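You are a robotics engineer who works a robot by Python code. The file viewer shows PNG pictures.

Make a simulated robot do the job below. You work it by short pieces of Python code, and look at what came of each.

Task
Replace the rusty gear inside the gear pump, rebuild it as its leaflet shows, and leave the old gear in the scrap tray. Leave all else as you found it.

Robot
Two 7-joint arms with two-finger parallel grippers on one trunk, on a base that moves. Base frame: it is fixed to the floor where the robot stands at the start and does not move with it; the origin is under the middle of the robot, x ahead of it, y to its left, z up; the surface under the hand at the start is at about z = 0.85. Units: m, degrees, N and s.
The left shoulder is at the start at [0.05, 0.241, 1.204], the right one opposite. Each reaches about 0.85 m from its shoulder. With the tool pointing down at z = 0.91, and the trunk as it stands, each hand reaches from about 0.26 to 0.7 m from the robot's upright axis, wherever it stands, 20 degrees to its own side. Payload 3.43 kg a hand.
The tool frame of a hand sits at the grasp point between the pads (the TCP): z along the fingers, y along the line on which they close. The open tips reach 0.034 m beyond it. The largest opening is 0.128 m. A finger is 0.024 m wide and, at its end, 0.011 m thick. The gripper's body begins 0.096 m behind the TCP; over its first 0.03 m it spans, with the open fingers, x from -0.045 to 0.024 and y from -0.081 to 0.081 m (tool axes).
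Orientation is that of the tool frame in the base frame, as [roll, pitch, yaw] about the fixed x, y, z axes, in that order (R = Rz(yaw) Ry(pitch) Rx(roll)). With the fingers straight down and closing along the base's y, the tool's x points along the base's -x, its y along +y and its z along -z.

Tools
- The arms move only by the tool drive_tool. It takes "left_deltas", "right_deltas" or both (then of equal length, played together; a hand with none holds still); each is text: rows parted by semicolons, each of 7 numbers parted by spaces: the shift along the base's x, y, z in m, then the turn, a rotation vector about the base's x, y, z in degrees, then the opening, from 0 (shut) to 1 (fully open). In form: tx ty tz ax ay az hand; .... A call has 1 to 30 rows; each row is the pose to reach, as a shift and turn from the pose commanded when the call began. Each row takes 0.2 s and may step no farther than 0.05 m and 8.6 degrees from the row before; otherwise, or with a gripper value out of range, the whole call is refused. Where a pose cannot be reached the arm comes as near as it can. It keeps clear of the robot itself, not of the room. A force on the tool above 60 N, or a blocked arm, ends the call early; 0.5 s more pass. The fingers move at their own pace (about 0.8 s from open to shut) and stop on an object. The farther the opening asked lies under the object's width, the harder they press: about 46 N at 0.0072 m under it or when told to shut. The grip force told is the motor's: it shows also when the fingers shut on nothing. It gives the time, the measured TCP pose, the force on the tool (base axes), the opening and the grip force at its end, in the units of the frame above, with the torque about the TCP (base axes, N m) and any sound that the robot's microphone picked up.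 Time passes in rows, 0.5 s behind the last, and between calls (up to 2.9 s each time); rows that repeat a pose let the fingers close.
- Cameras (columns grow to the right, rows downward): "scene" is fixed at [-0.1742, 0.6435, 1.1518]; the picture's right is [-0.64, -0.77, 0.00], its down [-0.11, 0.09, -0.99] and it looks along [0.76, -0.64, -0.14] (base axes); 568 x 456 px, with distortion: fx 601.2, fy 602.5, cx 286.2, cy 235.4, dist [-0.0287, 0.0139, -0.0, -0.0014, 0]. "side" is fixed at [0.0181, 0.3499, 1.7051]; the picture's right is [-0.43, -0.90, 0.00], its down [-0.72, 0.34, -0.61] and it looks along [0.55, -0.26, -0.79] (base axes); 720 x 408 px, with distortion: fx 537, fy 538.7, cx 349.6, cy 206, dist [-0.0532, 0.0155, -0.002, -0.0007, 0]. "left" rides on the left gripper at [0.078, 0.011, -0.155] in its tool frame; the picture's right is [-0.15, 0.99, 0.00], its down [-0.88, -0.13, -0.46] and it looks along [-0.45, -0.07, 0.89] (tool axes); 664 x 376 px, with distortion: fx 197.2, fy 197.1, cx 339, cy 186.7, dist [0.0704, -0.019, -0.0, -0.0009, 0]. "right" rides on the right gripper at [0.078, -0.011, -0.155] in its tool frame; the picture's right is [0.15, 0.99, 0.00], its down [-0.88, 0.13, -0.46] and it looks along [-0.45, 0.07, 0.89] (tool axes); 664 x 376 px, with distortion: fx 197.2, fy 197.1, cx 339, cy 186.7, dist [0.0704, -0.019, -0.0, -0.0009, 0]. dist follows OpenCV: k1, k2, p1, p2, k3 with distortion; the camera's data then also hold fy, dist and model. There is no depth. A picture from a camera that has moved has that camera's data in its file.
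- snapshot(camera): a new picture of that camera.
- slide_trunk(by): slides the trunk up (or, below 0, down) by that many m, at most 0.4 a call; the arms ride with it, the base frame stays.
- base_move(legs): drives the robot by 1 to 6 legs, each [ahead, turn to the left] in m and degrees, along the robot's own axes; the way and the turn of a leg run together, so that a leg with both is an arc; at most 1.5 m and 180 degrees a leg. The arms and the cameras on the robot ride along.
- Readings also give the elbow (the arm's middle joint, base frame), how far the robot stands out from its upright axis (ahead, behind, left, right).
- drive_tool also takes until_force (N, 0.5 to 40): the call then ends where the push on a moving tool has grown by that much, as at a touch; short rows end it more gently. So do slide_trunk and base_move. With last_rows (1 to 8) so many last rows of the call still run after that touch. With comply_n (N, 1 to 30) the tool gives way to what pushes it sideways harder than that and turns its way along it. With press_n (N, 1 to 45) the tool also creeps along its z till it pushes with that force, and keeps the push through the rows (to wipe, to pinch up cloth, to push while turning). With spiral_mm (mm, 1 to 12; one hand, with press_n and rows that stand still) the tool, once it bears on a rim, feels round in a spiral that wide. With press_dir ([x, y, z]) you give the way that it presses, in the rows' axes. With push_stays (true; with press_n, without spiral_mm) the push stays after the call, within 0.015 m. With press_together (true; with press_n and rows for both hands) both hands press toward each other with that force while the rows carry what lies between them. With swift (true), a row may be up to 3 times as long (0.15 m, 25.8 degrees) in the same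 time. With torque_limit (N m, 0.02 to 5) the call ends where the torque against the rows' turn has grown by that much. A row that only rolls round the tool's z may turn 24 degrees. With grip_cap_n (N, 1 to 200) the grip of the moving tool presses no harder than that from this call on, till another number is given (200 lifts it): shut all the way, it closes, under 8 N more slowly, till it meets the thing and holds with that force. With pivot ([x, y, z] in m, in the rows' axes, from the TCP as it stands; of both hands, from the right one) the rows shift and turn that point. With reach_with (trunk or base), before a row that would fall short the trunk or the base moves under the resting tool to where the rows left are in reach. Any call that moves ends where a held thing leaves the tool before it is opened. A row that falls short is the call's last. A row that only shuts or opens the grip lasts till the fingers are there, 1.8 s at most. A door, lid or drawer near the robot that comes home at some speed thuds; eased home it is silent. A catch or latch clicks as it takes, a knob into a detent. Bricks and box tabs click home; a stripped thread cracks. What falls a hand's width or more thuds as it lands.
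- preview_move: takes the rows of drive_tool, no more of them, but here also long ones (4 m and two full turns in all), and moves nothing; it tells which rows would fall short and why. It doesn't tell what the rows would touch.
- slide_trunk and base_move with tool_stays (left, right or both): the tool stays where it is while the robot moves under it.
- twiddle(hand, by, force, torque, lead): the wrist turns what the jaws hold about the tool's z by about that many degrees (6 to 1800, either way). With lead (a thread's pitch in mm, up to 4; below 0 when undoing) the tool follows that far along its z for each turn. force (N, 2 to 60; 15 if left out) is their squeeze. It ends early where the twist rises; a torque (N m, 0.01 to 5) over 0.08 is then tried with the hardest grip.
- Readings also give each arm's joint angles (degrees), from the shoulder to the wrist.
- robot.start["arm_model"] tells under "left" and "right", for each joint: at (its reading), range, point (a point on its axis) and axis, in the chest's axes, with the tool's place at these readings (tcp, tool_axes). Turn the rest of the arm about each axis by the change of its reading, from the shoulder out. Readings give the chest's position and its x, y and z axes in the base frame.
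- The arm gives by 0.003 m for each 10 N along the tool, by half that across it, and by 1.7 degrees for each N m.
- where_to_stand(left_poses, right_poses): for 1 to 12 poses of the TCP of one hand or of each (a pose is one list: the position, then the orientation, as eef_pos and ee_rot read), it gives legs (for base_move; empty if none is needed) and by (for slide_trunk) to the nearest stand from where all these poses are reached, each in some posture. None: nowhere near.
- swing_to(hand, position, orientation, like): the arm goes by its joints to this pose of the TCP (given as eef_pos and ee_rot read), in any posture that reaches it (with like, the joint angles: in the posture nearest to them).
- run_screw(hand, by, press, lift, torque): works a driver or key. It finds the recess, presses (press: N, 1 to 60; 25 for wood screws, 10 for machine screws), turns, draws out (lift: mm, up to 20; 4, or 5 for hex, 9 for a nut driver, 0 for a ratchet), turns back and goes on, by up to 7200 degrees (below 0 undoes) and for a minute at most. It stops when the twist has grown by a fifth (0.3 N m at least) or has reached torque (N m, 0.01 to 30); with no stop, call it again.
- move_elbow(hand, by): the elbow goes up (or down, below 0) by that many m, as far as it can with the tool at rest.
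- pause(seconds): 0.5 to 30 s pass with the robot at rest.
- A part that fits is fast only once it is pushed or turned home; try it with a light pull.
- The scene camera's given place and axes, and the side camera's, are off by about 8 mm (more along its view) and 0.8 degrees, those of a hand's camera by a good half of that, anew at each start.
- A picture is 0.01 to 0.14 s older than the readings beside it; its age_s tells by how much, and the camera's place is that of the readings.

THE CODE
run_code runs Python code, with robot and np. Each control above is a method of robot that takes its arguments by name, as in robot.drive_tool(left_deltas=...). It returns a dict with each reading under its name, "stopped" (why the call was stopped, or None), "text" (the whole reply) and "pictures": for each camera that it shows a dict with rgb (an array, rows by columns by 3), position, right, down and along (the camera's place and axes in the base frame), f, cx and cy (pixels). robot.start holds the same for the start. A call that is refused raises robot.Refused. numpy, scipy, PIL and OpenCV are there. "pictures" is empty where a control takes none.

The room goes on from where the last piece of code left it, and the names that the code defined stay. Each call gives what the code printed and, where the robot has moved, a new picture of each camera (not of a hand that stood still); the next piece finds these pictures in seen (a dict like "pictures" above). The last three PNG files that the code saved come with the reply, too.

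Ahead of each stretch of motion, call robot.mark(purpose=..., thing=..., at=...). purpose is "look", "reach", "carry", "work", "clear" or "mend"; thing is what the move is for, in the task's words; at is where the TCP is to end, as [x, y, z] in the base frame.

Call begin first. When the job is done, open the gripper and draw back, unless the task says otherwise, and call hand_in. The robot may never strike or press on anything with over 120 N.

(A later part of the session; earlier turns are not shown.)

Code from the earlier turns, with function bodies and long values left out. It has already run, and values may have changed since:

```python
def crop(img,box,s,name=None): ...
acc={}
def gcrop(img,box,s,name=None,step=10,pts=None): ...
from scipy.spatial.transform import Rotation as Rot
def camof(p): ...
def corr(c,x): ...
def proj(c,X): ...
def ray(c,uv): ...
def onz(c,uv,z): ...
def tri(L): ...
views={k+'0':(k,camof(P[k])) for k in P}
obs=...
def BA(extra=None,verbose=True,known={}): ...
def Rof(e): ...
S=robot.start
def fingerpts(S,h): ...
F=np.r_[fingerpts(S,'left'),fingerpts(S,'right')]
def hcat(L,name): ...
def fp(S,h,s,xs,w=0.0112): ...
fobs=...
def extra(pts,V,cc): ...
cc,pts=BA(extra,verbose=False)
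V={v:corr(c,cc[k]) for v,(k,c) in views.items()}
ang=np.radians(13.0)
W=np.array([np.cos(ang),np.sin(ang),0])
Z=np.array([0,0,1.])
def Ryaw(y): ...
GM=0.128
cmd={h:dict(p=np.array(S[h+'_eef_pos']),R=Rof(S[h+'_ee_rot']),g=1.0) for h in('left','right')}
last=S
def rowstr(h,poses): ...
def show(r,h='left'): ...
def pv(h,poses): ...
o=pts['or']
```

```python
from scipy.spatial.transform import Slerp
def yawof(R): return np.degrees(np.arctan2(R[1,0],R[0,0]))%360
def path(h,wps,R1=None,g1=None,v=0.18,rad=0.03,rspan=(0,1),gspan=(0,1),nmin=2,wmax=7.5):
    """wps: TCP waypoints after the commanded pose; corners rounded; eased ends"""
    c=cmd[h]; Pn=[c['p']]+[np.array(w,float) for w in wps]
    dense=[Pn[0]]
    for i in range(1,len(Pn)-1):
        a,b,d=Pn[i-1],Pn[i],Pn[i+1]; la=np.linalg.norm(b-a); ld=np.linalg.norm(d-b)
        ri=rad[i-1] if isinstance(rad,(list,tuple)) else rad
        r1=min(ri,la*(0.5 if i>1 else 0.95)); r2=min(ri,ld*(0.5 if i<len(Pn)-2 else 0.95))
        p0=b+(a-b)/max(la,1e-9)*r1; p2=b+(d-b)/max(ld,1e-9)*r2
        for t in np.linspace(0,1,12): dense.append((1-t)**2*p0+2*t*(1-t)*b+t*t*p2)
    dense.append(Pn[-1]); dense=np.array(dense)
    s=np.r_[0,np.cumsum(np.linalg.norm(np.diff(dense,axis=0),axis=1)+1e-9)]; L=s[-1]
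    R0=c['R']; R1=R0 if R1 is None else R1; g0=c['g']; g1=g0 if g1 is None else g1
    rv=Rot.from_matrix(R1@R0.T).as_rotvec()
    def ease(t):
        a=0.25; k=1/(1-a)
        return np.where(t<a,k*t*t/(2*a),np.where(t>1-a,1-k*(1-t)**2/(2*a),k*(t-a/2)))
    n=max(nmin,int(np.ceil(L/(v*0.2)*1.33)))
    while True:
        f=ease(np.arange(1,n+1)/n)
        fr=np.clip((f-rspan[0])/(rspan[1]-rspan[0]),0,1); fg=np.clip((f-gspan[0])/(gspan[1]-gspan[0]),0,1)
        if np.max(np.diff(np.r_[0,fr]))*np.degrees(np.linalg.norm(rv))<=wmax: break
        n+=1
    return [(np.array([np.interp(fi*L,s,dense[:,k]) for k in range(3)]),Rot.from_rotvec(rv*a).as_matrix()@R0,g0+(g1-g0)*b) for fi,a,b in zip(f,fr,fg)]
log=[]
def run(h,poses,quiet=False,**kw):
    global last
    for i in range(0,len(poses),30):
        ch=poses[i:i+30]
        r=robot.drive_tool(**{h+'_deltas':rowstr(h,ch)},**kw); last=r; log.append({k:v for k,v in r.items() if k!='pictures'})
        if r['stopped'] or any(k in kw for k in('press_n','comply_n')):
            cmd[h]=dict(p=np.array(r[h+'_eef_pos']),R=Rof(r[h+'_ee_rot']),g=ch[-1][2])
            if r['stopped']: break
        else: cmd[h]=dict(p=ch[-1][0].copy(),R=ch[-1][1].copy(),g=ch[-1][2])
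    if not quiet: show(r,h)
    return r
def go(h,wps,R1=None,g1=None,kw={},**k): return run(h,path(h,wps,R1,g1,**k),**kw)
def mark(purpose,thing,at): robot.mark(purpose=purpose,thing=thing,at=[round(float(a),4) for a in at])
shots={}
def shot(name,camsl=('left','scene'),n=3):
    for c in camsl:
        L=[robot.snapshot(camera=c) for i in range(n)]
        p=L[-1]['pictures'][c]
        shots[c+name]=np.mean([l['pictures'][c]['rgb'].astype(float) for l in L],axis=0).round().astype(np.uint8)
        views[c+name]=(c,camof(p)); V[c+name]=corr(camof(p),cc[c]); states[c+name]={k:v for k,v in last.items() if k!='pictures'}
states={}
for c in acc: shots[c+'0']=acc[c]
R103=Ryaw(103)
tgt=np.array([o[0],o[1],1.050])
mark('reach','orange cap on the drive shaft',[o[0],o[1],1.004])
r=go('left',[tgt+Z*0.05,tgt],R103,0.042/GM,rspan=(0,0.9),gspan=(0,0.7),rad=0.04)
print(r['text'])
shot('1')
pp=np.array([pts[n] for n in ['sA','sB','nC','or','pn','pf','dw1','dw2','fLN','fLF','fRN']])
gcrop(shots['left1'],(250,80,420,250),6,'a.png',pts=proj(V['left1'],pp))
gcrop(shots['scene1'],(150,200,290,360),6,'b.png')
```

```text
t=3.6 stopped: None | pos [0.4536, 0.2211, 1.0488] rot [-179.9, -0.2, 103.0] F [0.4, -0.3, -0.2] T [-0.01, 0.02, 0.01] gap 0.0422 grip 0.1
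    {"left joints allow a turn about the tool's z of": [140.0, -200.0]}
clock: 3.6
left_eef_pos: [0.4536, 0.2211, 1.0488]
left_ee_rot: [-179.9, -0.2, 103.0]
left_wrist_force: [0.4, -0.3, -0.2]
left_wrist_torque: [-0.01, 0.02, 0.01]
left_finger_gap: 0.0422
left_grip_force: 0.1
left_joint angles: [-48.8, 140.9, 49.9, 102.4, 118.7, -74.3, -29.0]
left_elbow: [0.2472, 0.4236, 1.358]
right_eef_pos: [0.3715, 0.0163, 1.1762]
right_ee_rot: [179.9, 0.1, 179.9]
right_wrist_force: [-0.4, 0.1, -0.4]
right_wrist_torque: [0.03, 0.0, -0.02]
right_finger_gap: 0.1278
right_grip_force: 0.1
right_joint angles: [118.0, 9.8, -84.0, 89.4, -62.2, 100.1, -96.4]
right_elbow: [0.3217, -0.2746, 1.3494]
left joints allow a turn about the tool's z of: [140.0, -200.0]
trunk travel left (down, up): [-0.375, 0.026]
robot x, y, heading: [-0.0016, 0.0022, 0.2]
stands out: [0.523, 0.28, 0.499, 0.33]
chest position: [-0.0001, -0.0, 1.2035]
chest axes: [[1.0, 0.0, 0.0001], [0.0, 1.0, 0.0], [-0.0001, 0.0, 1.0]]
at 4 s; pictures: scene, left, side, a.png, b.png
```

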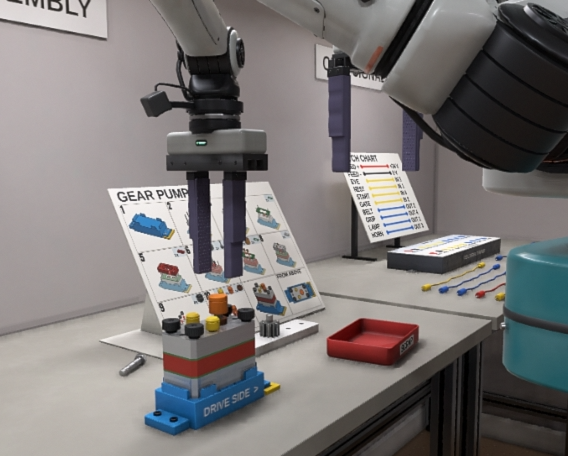

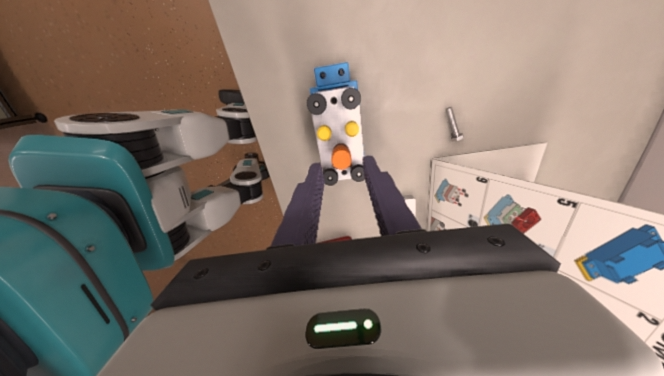

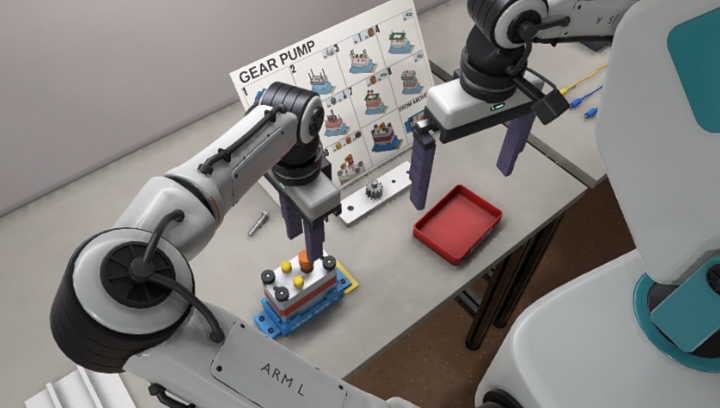

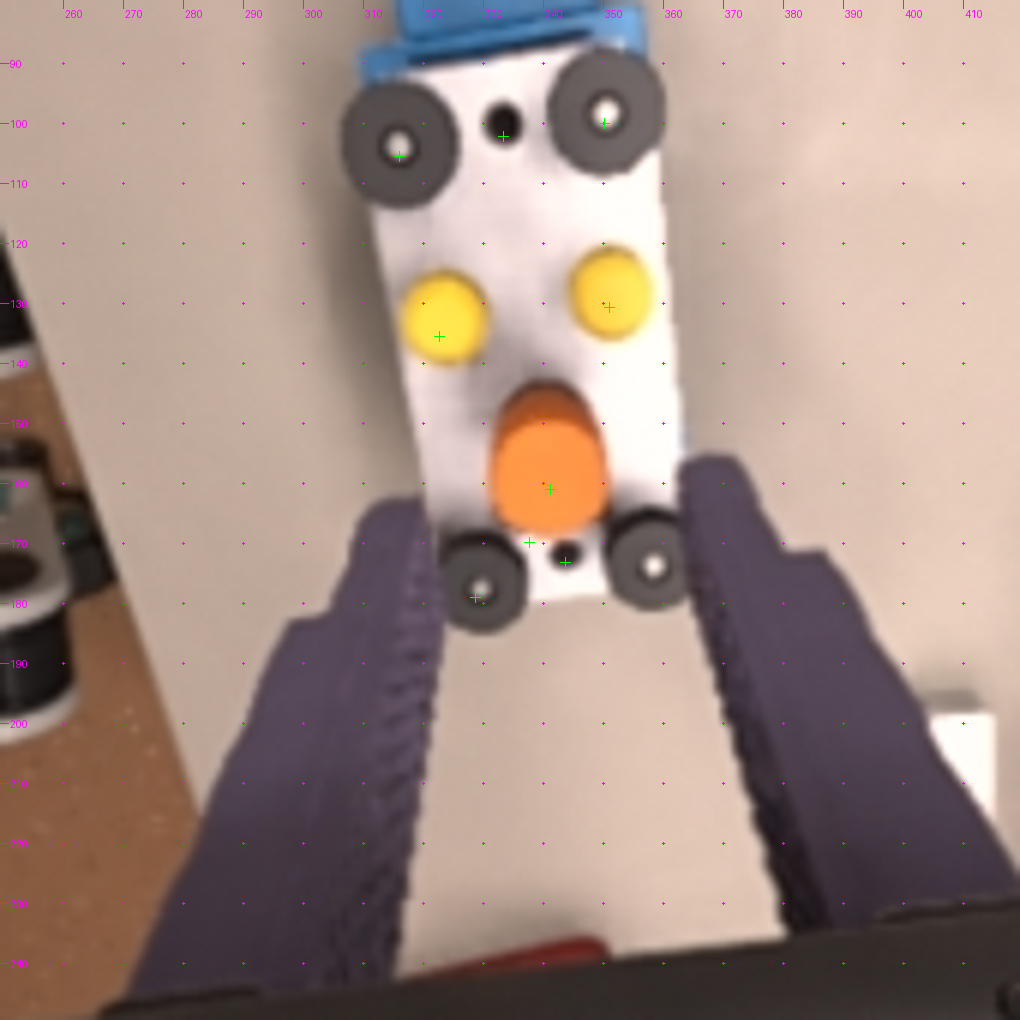

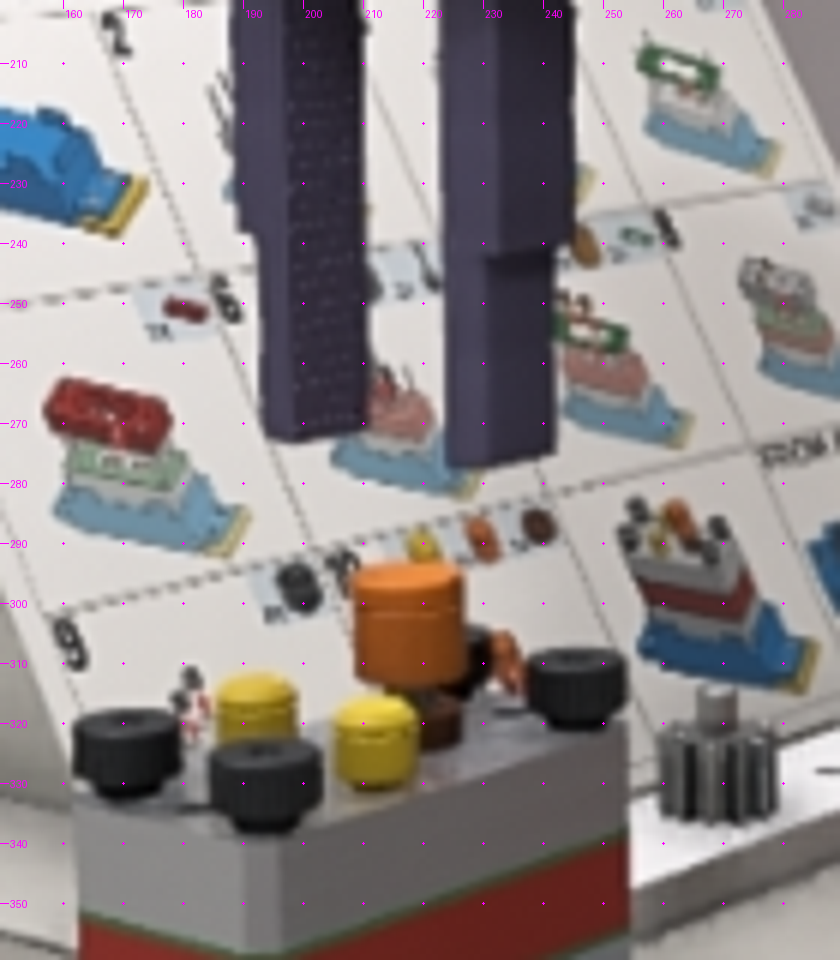

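```python
shot('1',('side',))
def blob(v,uv,r=3.0,dark=False):
    g=shots[v].astype(float).mean(2); u=np.array(uv,float)
    for it in range(8):
        x0,y0=int(round(u[0])),int(round(u[1])); R_=int(r)+2
        ys,xs=np.mgrid[y0-R_:y0+R_+1,x0-R_:x0+R_+1]; w=g[ys,xs]*(-1 if dark else 1)
        d=np.hypot(xs-u[0],ys-u[1]); m=np.clip(r+0.5-d,0,1)
        lo=np.median(w[(d>r-0.5)&(d<r+1)]); hi=w[d<r].max(); ww=np.clip((w-lo)/(hi-lo)-0.25,0,0.6)*m
        u=np.array([(ww*xs).sum(),(ww*ys).sum()])/ww.sum()
    return tuple(u.round(2).tolist())
for n,uv,r_,dk in [('sA',(316,103.7),4,0),('sB',(350.6,98.4),4,0),('sC',(329.6,177.5),3.5,0),('sD',(358.5,173.7),3.5,0),('dw1',(333.4,99.8),5,1),('dw2',(343.8,171.8),3.5,1),('fLN',(324,74),4.5,1),('fLF',(341,72),4.5,1)]:
    b=blob('left1',uv,r_,dk); print(n,b); obs.setdefault(n,{})['left1']=b
for n,uv in [('sA',(281.1,292.4)),('sB',(267.4,275.1)),('sC',(328.8,261.2)),('sD',(314.6,245.2))]:
    b=blob('side0',uv,3); print(n,b); obs[n]['side0']=b
obs['sD']['side0']=obs['sD']['side0']
obs['or']['left1']=(341,159.2); obs['pn']['left1']=(323.4,133.2); obs['pf']['left1']=(351.5,128.9)
S1=states['left1']; F=fingerpts(S1,'left')
hcat([gcrop(shots['scene1'],(185,255,250,285),12,pts=proj(V['scene1'],[fp(S1,'left',a,b) for a in(-1,1) for b in(-1,1)]),step=5)],'a.png')
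hcat([gcrop(shots['side1'],(275,215,340,275),10,pts=proj(V['side1'],[fp(S1,'left',a,b) for a in(-1,1) for b in(-1,1)]),step=5),gcrop(shots['left1'],(305,145,380,195),10,pts=proj(V['left1'],[fp(S1,'left',a,b) for a in(-1,1) for b in(-1,1)]),step=5)],'b.png')
cc,pts=BA(extra)
```

```text
sA (316.06, 103.89)
sB (350.66, 98.45)
sC (329.7, 177.62)
sD (358.61, 173.8)
dw1 (333.51, 100.2)
dw2 (343.93, 171.83)
fLN (322.12, 75.08)
fLF (340.52, 71.96)
sA (281.16, 292.56)
sB (267.48, 275.2)
sC (328.74, 261.26)
sD (314.56, 245.28)
scene [12.5027 -8.5187  5.2513] [ 0.5425 -0.5074  0.1027]
side [-2.9113  5.4937 -0.0267] [ 0.1681  0.0359 -0.2631]
left [-5.314   0.2359 -1.141 ] [-0.1975  0.071   0.2228]
right [4.6593 1.0839 0.8303] [-0.1359  0.3889  0.342 ]
sA [0.4204 0.2778 0.9647] sd [0.5 0.5 1.2] {'side0': (0.0, -0.1), 'left0': (0.1, -0.1), 'right0': (0.1, -0.1), 'left1': (0.0, 0.1)}
sB [0.4586 0.2864 0.9649] sd [0.6 0.5 1.3] {'side0': (-0.0, -0.2), 'left0': (0.2, -0.2), 'right0': (-0.0, -0.0), 'left1': (-0.0, 0.0)}
dw1 [0.4396 0.282  0.951 ] sd [0.5 0.5 1. ] {'side0': (0.2, 0.1), 'left0': (0.3, -0.0), 'right0': (0.2, -0.1), 'scene0': (-0.2, -0.0), 'left1': (0.1, 0.3)}
dw2 [0.4599 0.1922 0.9509] sd [0.6 0.6 1.1] {'side0': (0.4, 0.3), 'scene0': (-0.4, -0.1), 'left1': (0.0, 0.1)}
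pn [0.4297 0.2462 0.9673] sd [0.5 0.5 1. ] {'side0': (-0.1, -0.0), 'left0': (-0.1, 0.1), 'right0': (0.4, 0.2), 'scene0': (-0.3, 0.4), 'left1': (-0.2, 0.6)}
pf [0.4629 0.2542 0.9672] sd [0.5 0.5 1. ] {'side0': (0.1, 0.1), 'left0': (-0.1, 0.3), 'right0': (0.4, 0.1), 'scene0': (-0.1, 0.2), 'left1': (-0.0, 0.2)}
or [0.4529 0.2228 0.9871] sd [0.6 0.5 1. ] {'side0': (-0.2, 0.3), 'scene0': (0.1, -0.1), 'left1': (0.1, 0.2)}
fLN [0.4185 0.3091 0.8607] sd [0.6 0.5 1.3] {'side0': (0.1, 0.1), 'left0': (0.4, -0.0), 'right0': (-0.5, 0.1), 'scene0': (-0.0, -0.2), 'left1': (-0.1, -0.1)}
fLF [0.4461 0.3151 0.8602] sd [0.7 0.6 1.4] {'side0': (0.1, -0.1), 'left0': (0.5, -0.1), 'scene0': (0.1, -0.0), 'left1': (0.0, 0.0)}
fRN [0.4538 0.1592 0.859 ] sd [1.3 0.8 2.5] {'side0': (-0.0, -0.0), 'right0': (-0.0, -0.1)}
nA [0.4192 0.278  0.9665] sd [0.8 0.6 0.9] {'side0': (-0.1, -0.0), 'scene0': (0.1, 0.0)}
nB [0.4575 0.2871 0.9665] sd [0.9 0.6 1. ] {'side0': (-0.4, -0.1), 'scene0': (0.3, 0.0)}
nC [0.4397 0.1887 0.9666] sd [0.9 0.7 1. ] {'side0': (-0.1, -0.0), 'scene0': (0.1, 0.0)}
H1 [0.5963 0.077  0.8604] sd [1.5 1.1 2.1] {'side0': (-0.1, -0.1), 'right0': (-0.1, -0.2)}
H3 [ 0.6214 -0.0326  0.8602] sd [1.7 1.3 2. ] {'side0': (-0.0, -0.1), 'right0': (-0.0, -0.1), 'scene0': (-0.0, -0.0)}
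H4 [ 0.6305 -0.0712  0.8604] sd [1.7 1.5 2.1] {'side0': (0.1, 0.0), 'right0': (0.1, 0.1), 'scene0': (-0.0, -0.0)}
gtop [0.6088 0.0189 0.8966] sd [1.5 1.1 1.8] {'side0': (-0.1, -0.0), 'scene0': (0.2, 0.0), 'right0': (0.0, 0.1)}
mNR [0.2744 0.5197 0.8498] sd [1.  1.6 2.8] {'right0': (0.2, 0.2), 'left0': (-0.2, -0.1)}
mNL [0.2434 0.6569 0.8502] sd [1.1 2.2 2.9] {'right0': (-0.1, 0.1), 'left0': (0.0, -0.2)}
mFL [0.4735 0.7104 0.8505] sd [1.7 2.7 3. ] {'right0': (-0.1, -0.2), 'left0': (0.1, 0.1)}
sC [0.4406 0.1885 0.9653] sd [0.6 0.7 1.6] {'left1': (-0.0, -0.0), 'side0': (0.0, -0.0)}
sD [0.4787 0.197  0.965 ] sd [0.8 0.8 2. ] {'left1': (-0.0, -0.1), 'side0': (0.1, -0.1)}
at 4 s; pictures: a.png, b.png
```

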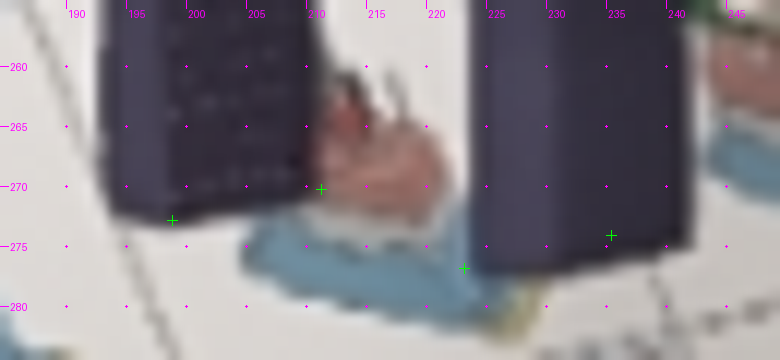

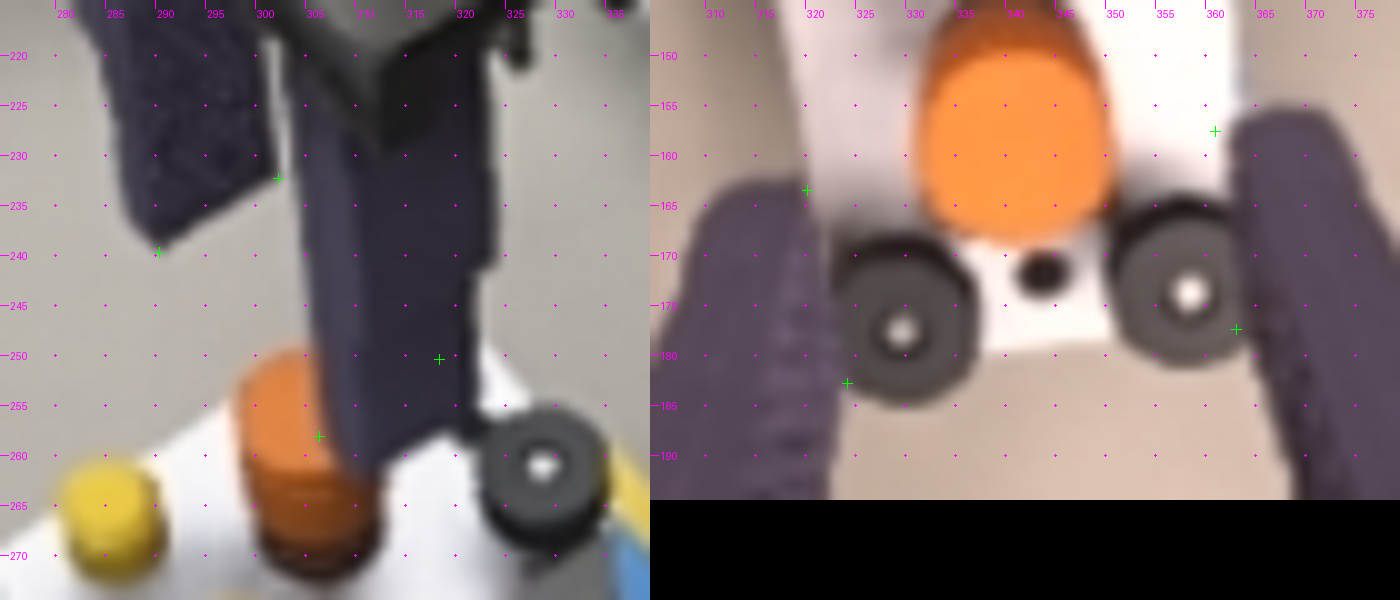

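```python
fobs+=[('scene1',S1,'left',1,1,(198.2,273.2)),('scene1',S1,'left',1,-1,(210.3,271.3)),('side1',S1,'left',1,1,(290.3,239.6)),('side1',S1,'left',1,-1,(302.4,232.3)),('left1',S1,'left',-1,1,(320.3,163.2)),('left1',S1,'left',1,1,(362.3,157))]
cc,pts=BA(extra,verbose=False); V={v:corr(c,cc[k]) for v,(k,c) in views.items()}
C0=np.mean([pts[n] for n in('sA','sB','sC','sD','dw1','dw2')],axis=0); C0[2]=0
ang=np.radians(12.75); U=np.array([np.sin(ang),-np.cos(ang),0]); W=np.array([np.cos(ang),np.sin(ang),0])
def PP(u,v,z): return C0+U*u+W*v+Z*z
def toP(p): d=np.array(p)-C0; return np.array([d@U,d@W,p[2]])
print(C0); 
for n in ('sA','sB','sC','sD','dw1','dw2','or','pn','pf'): print(n,toP(pts[n]))
YW=102.75; RP=Ryaw(YW)
def sync(h='left',r=None):
    r=r or last; cmd[h]['p']=np.array(r[h+'_eef_pos']); cmd[h]['R']=Rof(r[h+'_ee_rot'])
def grip(h,g,n=1,**kw):
    c=cmd[h]; return run(h,[(c['p'],c['R'],g)]*n,**kw)
sync()
capG=PP(0.015,0,1.0035)
r=go('left',[capG],RP,0.036/GM,v=0.08)
print(toP(r['left_eef_pos']))
r=grip('left',0.0); print(toP(r['left_eef_pos']))
shot('2')
gcrop(shots['left2'],(280,80,400,210),7,'a.png')
gcrop(shots['scene2'],(150,260,290,360),7,'b.png')
```

```text
[0.4493 0.2373 0.    ]
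sA [-0.0459 -0.0195  0.9649]
sB [-0.0458  0.0195  0.9652]
sC [ 0.0456 -0.0195  0.9653]
sD [0.0457 0.0194 0.965 ]
dw1 [-0.0457  0.0001  0.9514]
dw2 [ 0.0462 -0.      0.9513]
or [ 0.0148 -0.      0.9873]
pn [-0.013  -0.0174  0.9676]
pf [-0.0135  0.0166  0.9675]
t=4.8 stopped: None | pos [0.4524, 0.2226, 1.0043] rot [180.0, -0.1, 103.0] F [-0.6, -0.2, 0.1] T [0.02, 0.01, -0.03] gap 0.0362 grip 0.0
    {"left joints allow a turn about the tool's z of": [150.0, -200.0]}
[ 0.015  -0.0002  1.0043]
t=5.5 stopped: None | pos [0.4525, 0.2225, 1.0043] rot [179.7, 0.0, 102.6] F [-0.1, -0.1, -0.6] T [0.0, -0.06, 0.03] gap 0.0229 grip 46.3
    {'left_mean force': [-0.13, -0.06, 0.16], 'right_mean force': [0.08, -0.06, -0.04], "left joints allow a turn about the tool's z of": [150.0, -200.0]}
[ 0.0151 -0.0001  1.0043]
at 6 s; pictures: scene, left, side, a.png, b.png
```

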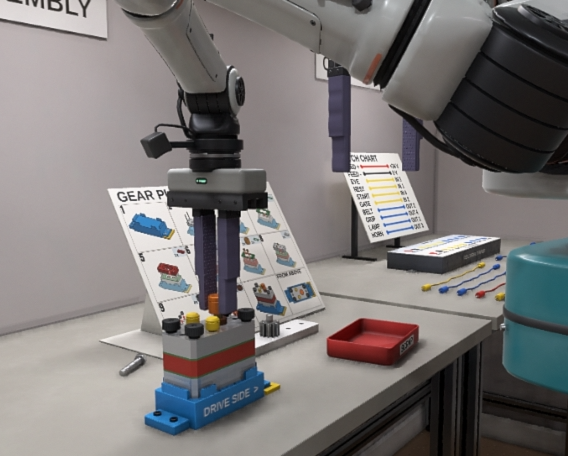

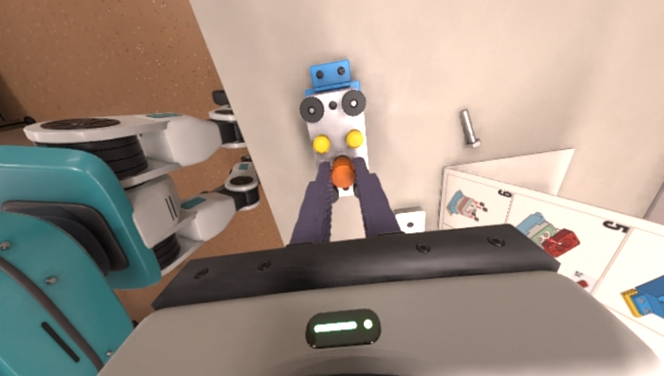

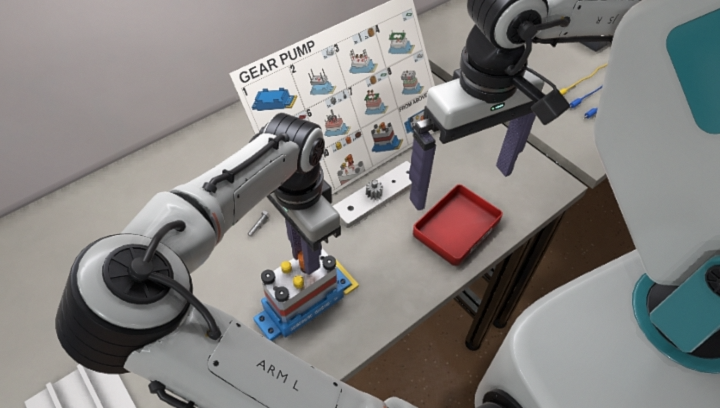

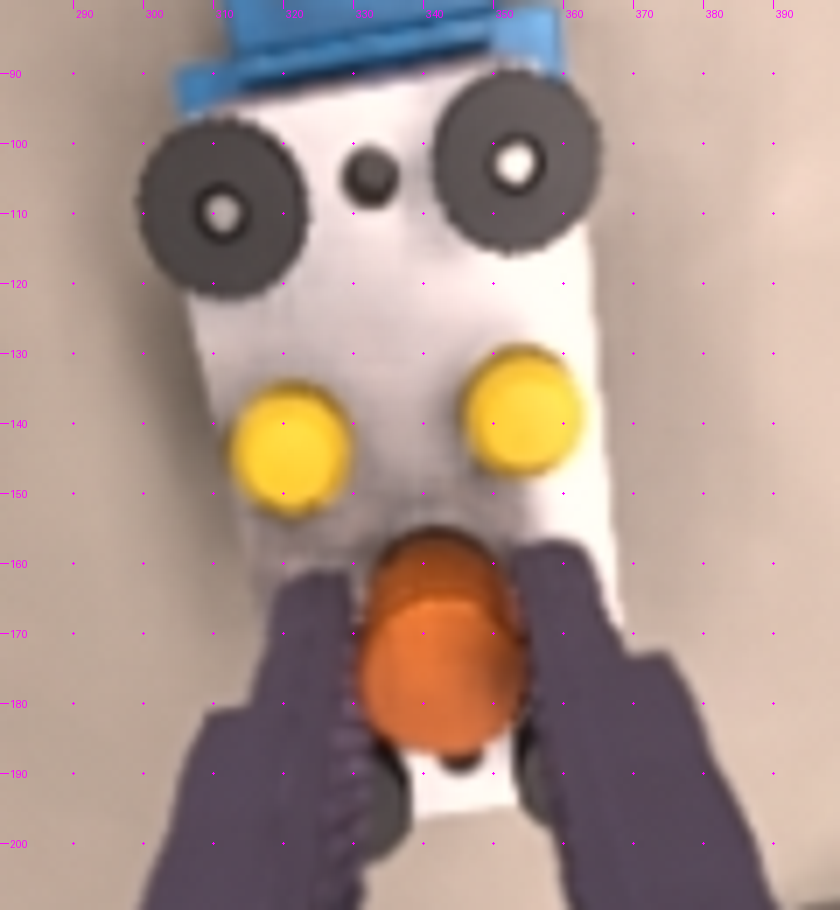

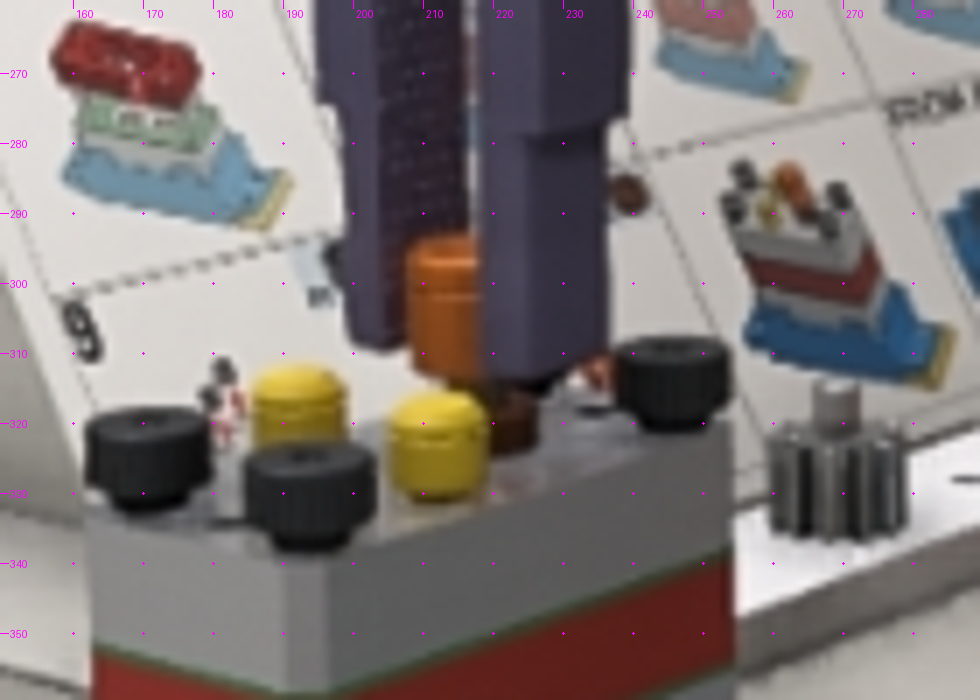

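```python
mark('work','pull the orange cap off the shaft',PP(0.015,0,1.035))
c=cmd['left']; p0=c['p'].copy()
r=run('left',[(p0+Z*d,c['R'],0) for d in np.linspace(0.001,0.008,5)],until_force=20)
print(toP(r['left_eef_pos']))
shot('3')
hcat([gcrop(shots['scene2'],(150,280,280,410),5),gcrop(shots['scene3'],(150,280,280,410),5)],'a.png')
```

```text
t=7.0 stopped: None | pos [0.4528, 0.2221, 1.0122] rot [179.8, 0.1, 102.7] F [0.6, -1.6, -1.7] T [-0.01, -0.01, 0.01] gap 0.0229 grip 45.7
    {"left joints allow a turn about the tool's z of": [140.0, -200.0]}
[0.0156 0.0001 1.0122]
at 7 s; pictures: scene, left, side, a.png
```

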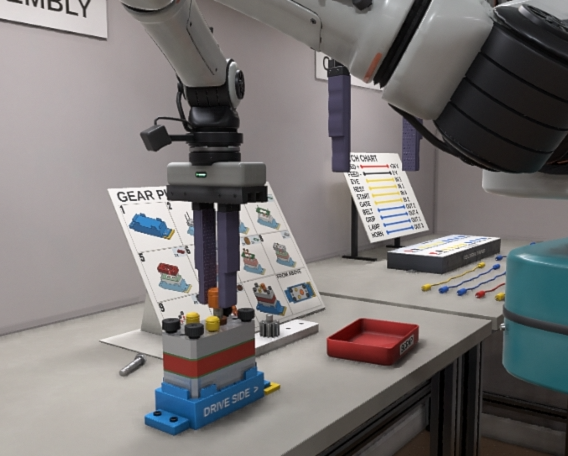

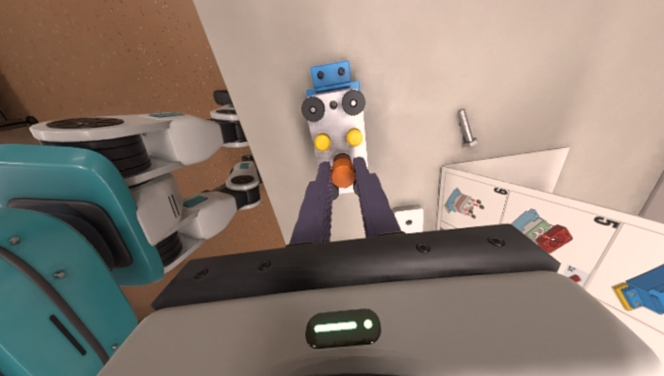

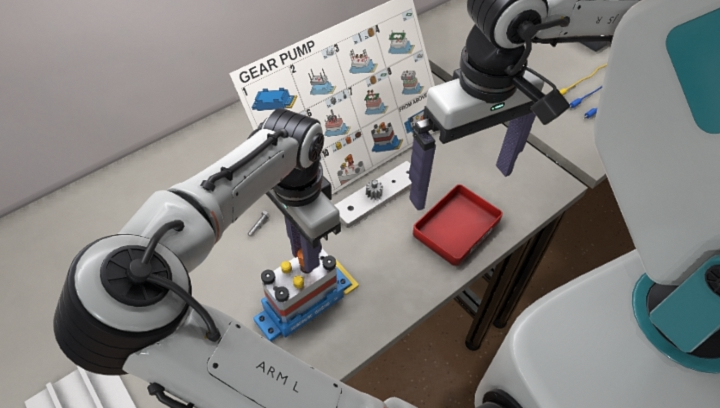

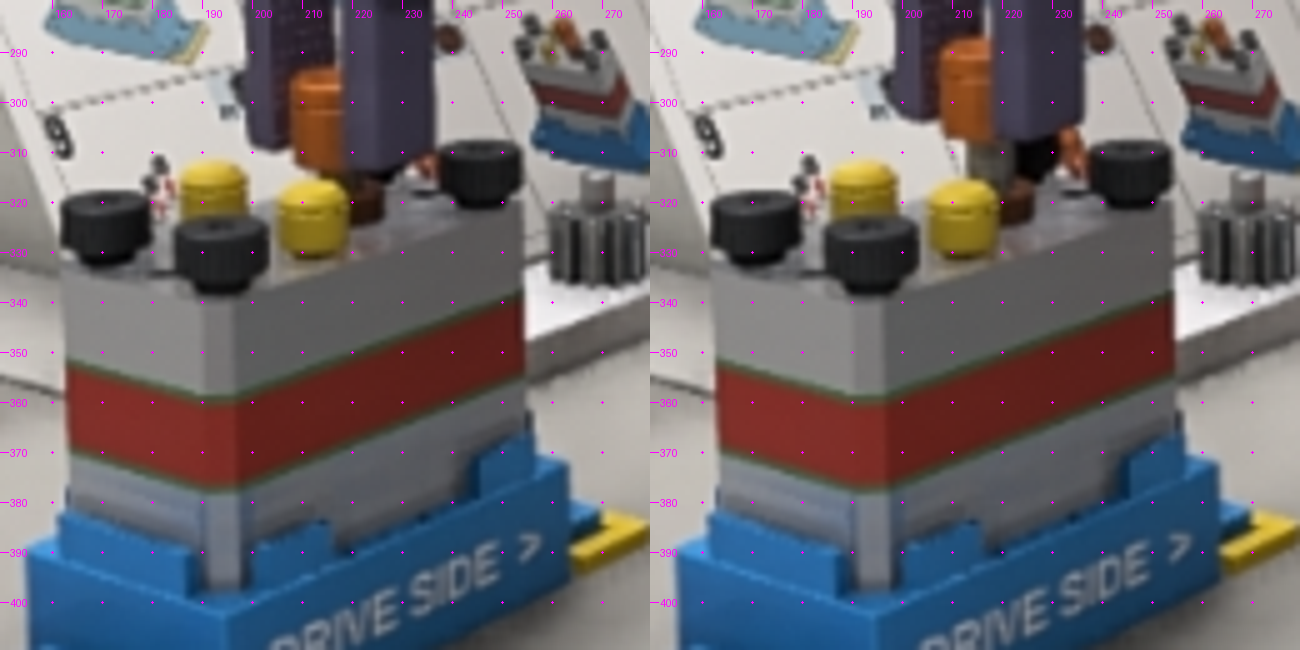

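```python
park={'cap':(-0.20,0.10),'seal':(-0.20,0.04),'A':(-0.20,-0.02),'B':(-0.14,0.10),'C':(-0.14,0.04),'D':(-0.14,-0.02),'bush':(-0.14,-0.08)}
for k,(u,v) in park.items(): print(k,PP(u,v,0.85),proj(V['scene0'],PP(u,v,0.85)).round(0),proj(V['side0'],PP(u,v,0.85)).round(0))
print('bolt',toP(onz(V['side0'],(259,224),0.853)), 'edge',toP(onz(V['side0'],(345,380),0.849)),toP(onz(V['side0'],(560,212),0.849)))
```

```text
cap [0.5027 0.4544 0.85  ] [[ 21. 438.]] [[175. 324.]]
seal [0.4441 0.4412 0.85  ] [[ 50. 454.]] [[191. 351.]]
A [0.3856 0.4279 0.85  ] [[ 84. 472.]] [[209. 379.]]
B [0.5159 0.3959 0.85  ] [[ 68. 420.]] [[205. 305.]]
C [0.4574 0.3826 0.85  ] [[ 99. 434.]] [[222. 330.]]
D [0.3989 0.3694 0.85  ] [[132. 449.]] [[241. 357.]]
bush [0.3403 0.3561 0.85  ] [[170. 467.]] [[260. 385.]]
bolt [0.0279 0.1889 0.853 ] edge [-0.0272 -0.1558  0.849 ] [ 0.5201 -0.1533  0.849 ]
at 7 s; pictures: none, as the robot has not moved
```

```python
def down(h,dist,step=0.0015,F=3,**kw):
    c=cmd[h]; p0=c['p'].copy(); n=int(np.ceil(dist/step))
    return run(h,[(p0-Z*dist*(i+1)/n,c['R'],c['g']) for i in range(n)],until_force=F,**kw)
home={}; parked={}
home['cap']=np.array([0.4525,0.2225,1.0043])
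u,v=park['cap']
mark('carry','orange cap to the bench',PP(u,v,0.888))
c=cmd['left']
r=go('left',[c['p']+Z*0.022],v=0.06)
r=go('left',[cmd['left']['p']+Z*0.02,PP(-0.11,0.06,1.045),PP(u,v,0.97),PP(u,v,0.896)],rad=[0.02,0.05,0.04],v=0.2)
r=down('left',0.015)
print(r['text'])
```

```text
t=8.2 stopped: None | pos [0.4533, 0.2225, 1.0348] rot [179.7, 0.1, 102.6] F [0.3, 0.5, 0.6] T [0.01, 0.0, 0.0] gap 0.0229 grip 46.2
    {"left joints allow a turn about the tool's z of": [140.0, -200.0], 'heard': 'pop'}
t=11.0 stopped: None | pos [0.5037, 0.4539, 0.8974] rot [179.7, 0.0, 102.6] F [-0.1, 0.0, -0.5] T [0.04, 0.0, -0.03] gap 0.0229 grip 45.9
    {"left joints allow a turn about the tool's z of": [100.0, -260.0]}
t=13.4 stopped: stopped in row 10 (left hand): the force on the tool changed by as much as was asked; the commanded pose now lies on the row's line, as far along as the tool got | pos [0.5042, 0.4547, 0.8865] rot [179.8, 0.0, 102.7] F [-0.1, -0.5, 0.7] T [-0.01, -0.01, 0.0] gap 0.0229 grip 46.2
    {"left joints allow a turn about the tool's z of": [100.0, -260.0], 'stopped in row 10 (left hand)': "the force on the tool changed by as much as was asked; the commanded pose now lies on the row's line, as far along as the tool got"}
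clock: 13.4
left_eef_pos: [0.5042, 0.4547, 0.8865]
left_ee_rot: [179.8, 0.0, 102.7]
left_wrist_force: [-0.1, -0.5, 0.7]
left_wrist_torque: [-0.01, -0.01, 0.0]
left_finger_gap: 0.0229
left_grip_force: 46.2
left_joint angles: [-65.3, 129.6, 30.5, 75.4, 119.2, -57.7, -69.3]
left_elbow: [0.2441, 0.4729, 1.2753]
right_eef_pos: [0.3715, 0.0162, 1.1762]
right_ee_rot: [179.9, 0.1, 179.9]
right_wrist_force: [-0.1, -0.5, 0.1]
right_wrist_torque: [-0.03, -0.02, -0.01]
right_finger_gap: 0.1278
right_grip_force: 0.1
right_joint angles: [117.9, 9.8, -84.0, 89.5, -62.2, 100.1, -96.4]
right_elbow: [0.3217, -0.2746, 1.3494]
left joints allow a turn about the tool's z of: [100.0, -260.0]
trunk travel left (down, up): [-0.375, 0.026]
robot x, y, heading: [-0.0016, 0.0022, 0.2]
stands out: [0.572, 0.28, 0.554, 0.33]
chest position: [-0.001, 0.0007, 1.2039]
chest axes: [[1.0, 0.0, 0.0001], [0.0, 1.0, 0.0], [-0.0001, 0.0, 1.0]]
stopped in row 10 (left hand): the force on the tool changed by as much as was asked; the commanded pose now lies on the row's line, as far along as the tool got
at 13 s; pictures: scene, left, side
```

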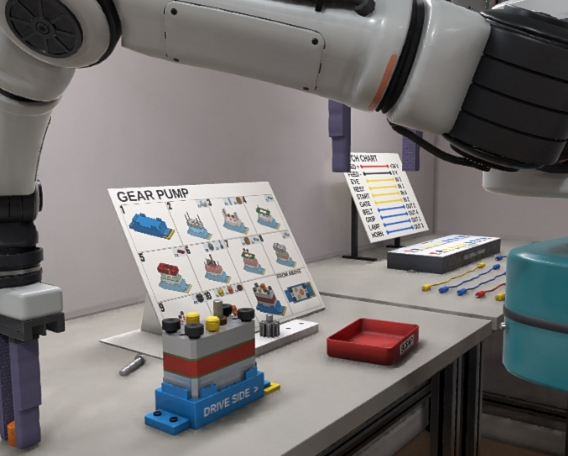

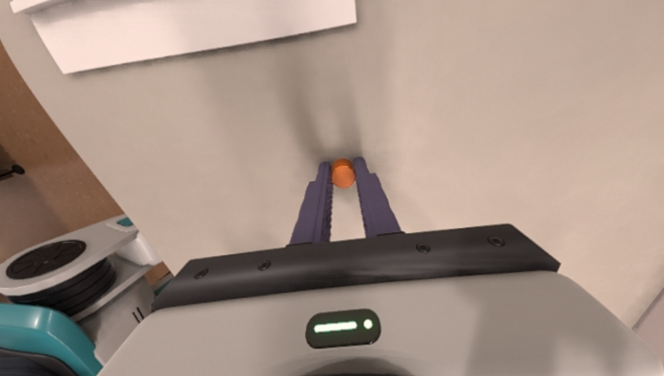

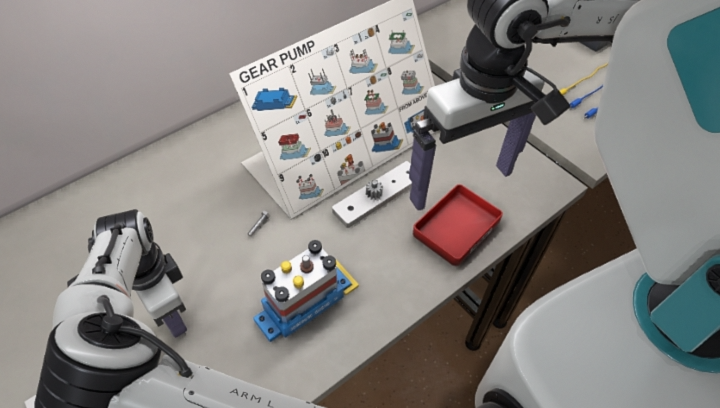

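```python
parked['cap']=(np.array(last['left_eef_pos']),Rof(last['left_ee_rot']))
shot('4',('left','scene','side'))
def circ(u,v,z,r,n=16): return np.array([PP(u+r*np.cos(a),v+r*np.sin(a),z) for a in np.linspace(0,2*np.pi,n,endpoint=False)])
gcrop(shots['scene4'],(195,290,250,335),18,'a.png',step=5,pts=proj(V['scene4'],np.r_[circ(.015,0,.9513,.0105),circ(.015,0,.959,.0105),circ(.015,0,.976,.005)]))
gcrop(shots['side4'],(285,240,335,285),18,'b.png',step=5,pts=proj(V['side4'],np.r_[circ(.015,0,.959,.0105),circ(.015,0,.976,.005)]))
```

```text
at 13 s; pictures: a.png, b.png
```

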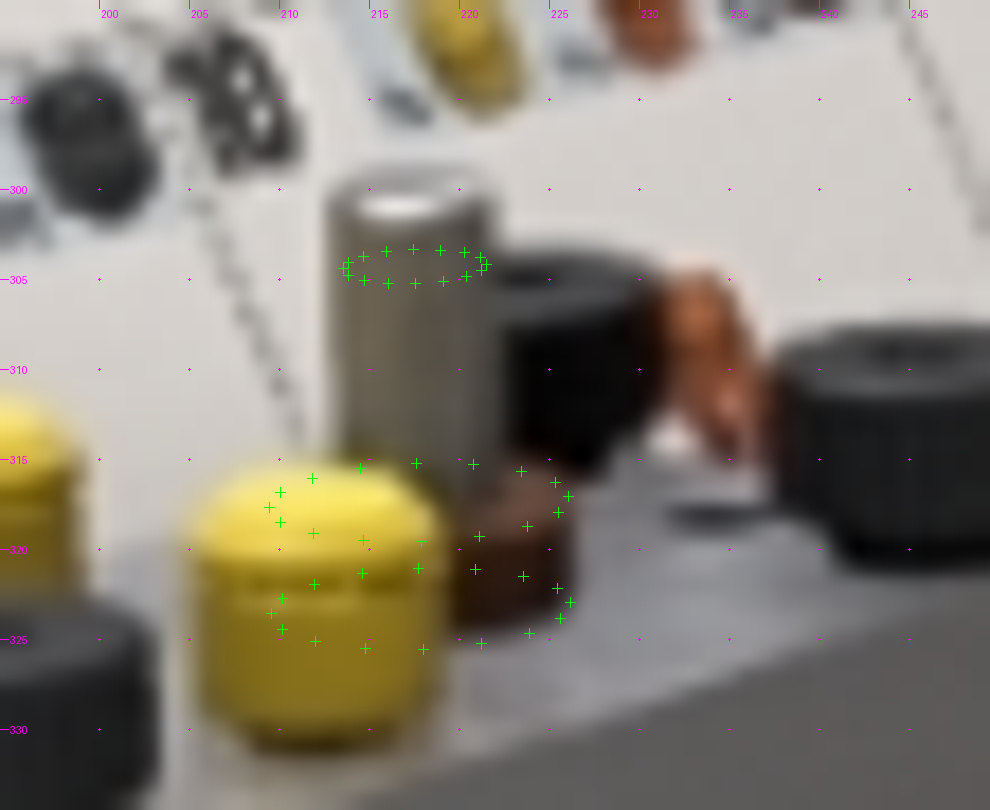

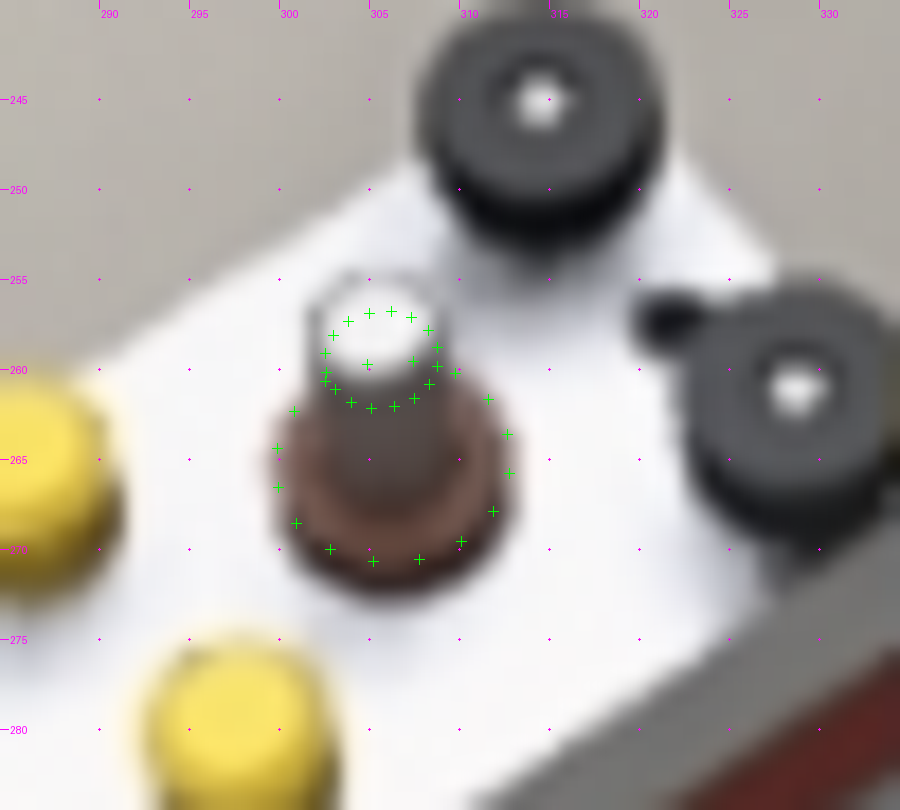

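```python
mark('clear','orange cap',cmd['left']['p']+Z*0.05)
r=grip('left',0.032/GM,quiet=True)
sealG=PP(0.015,0,0.9868)
mark('reach','brown shaft seal',sealG)
c=cmd['left']
r=go('left',[c['p']+Z*0.10,PP(-0.08,0.04,1.05),PP(0.015,0,1.05),PP(0.015,0,1.022)],RP,rad=[0.04,0.05,0.022],v=0.2)
print(toP(r['left_eef_pos'])); sync()
r=go('left',[sealG],RP,v=0.07)
print(toP(r['left_eef_pos']))
shot('5')
r=grip('left',0.0); print(toP(r['left_eef_pos']))
home['seal']=np.array(r['left_eef_pos'])
shot('6')
hcat([gcrop(shots['left5'],(295,85,395,215),6),gcrop(shots['left6'],(295,85,395,215),6)],'a.png')
gcrop(shots['scene6'],(150,270,290,360),7,'b.png')
```

```text
t=17.2 stopped: None | pos [0.453, 0.2221, 1.0214] rot [-180.0, 0.2, 102.6] F [-0.6, -0.9, 0.4] T [-0.01, 0.01, 0.01] gap 0.0318 grip 0.1
    {"left joints allow a turn about the tool's z of": [150.0, -200.0]}
[0.0156 0.0003 1.0214]
t=18.3 stopped: None | pos [0.4506, 0.2232, 0.9878] rot [-179.9, 0.1, 103.1] F [0.2, 0.3, 2.2] T [0.12, -0.07, 0.0] gap 0.0318 grip 0.3
    {"left joints allow a turn about the tool's z of": [150.0, -200.0]}
[ 0.014  -0.0018  0.9878]
t=19.1 stopped: None | pos [0.4524, 0.2227, 0.9882] rot [179.9, 0.1, 103.1] F [1.2, -0.5, 2.8] T [0.0, -0.06, -0.02] gap 0.0206 grip 46.2
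    {'left_mean force': [0.88, 0.45, 2.49], 'right_mean force': [0.28, 0.23, -0.05], "left joints allow a turn about the tool's z of": [150.0, -200.0]}
[ 0.0149 -0.0002  0.9882]
at 19 s; pictures: scene, left, side, a.png, b.png
```

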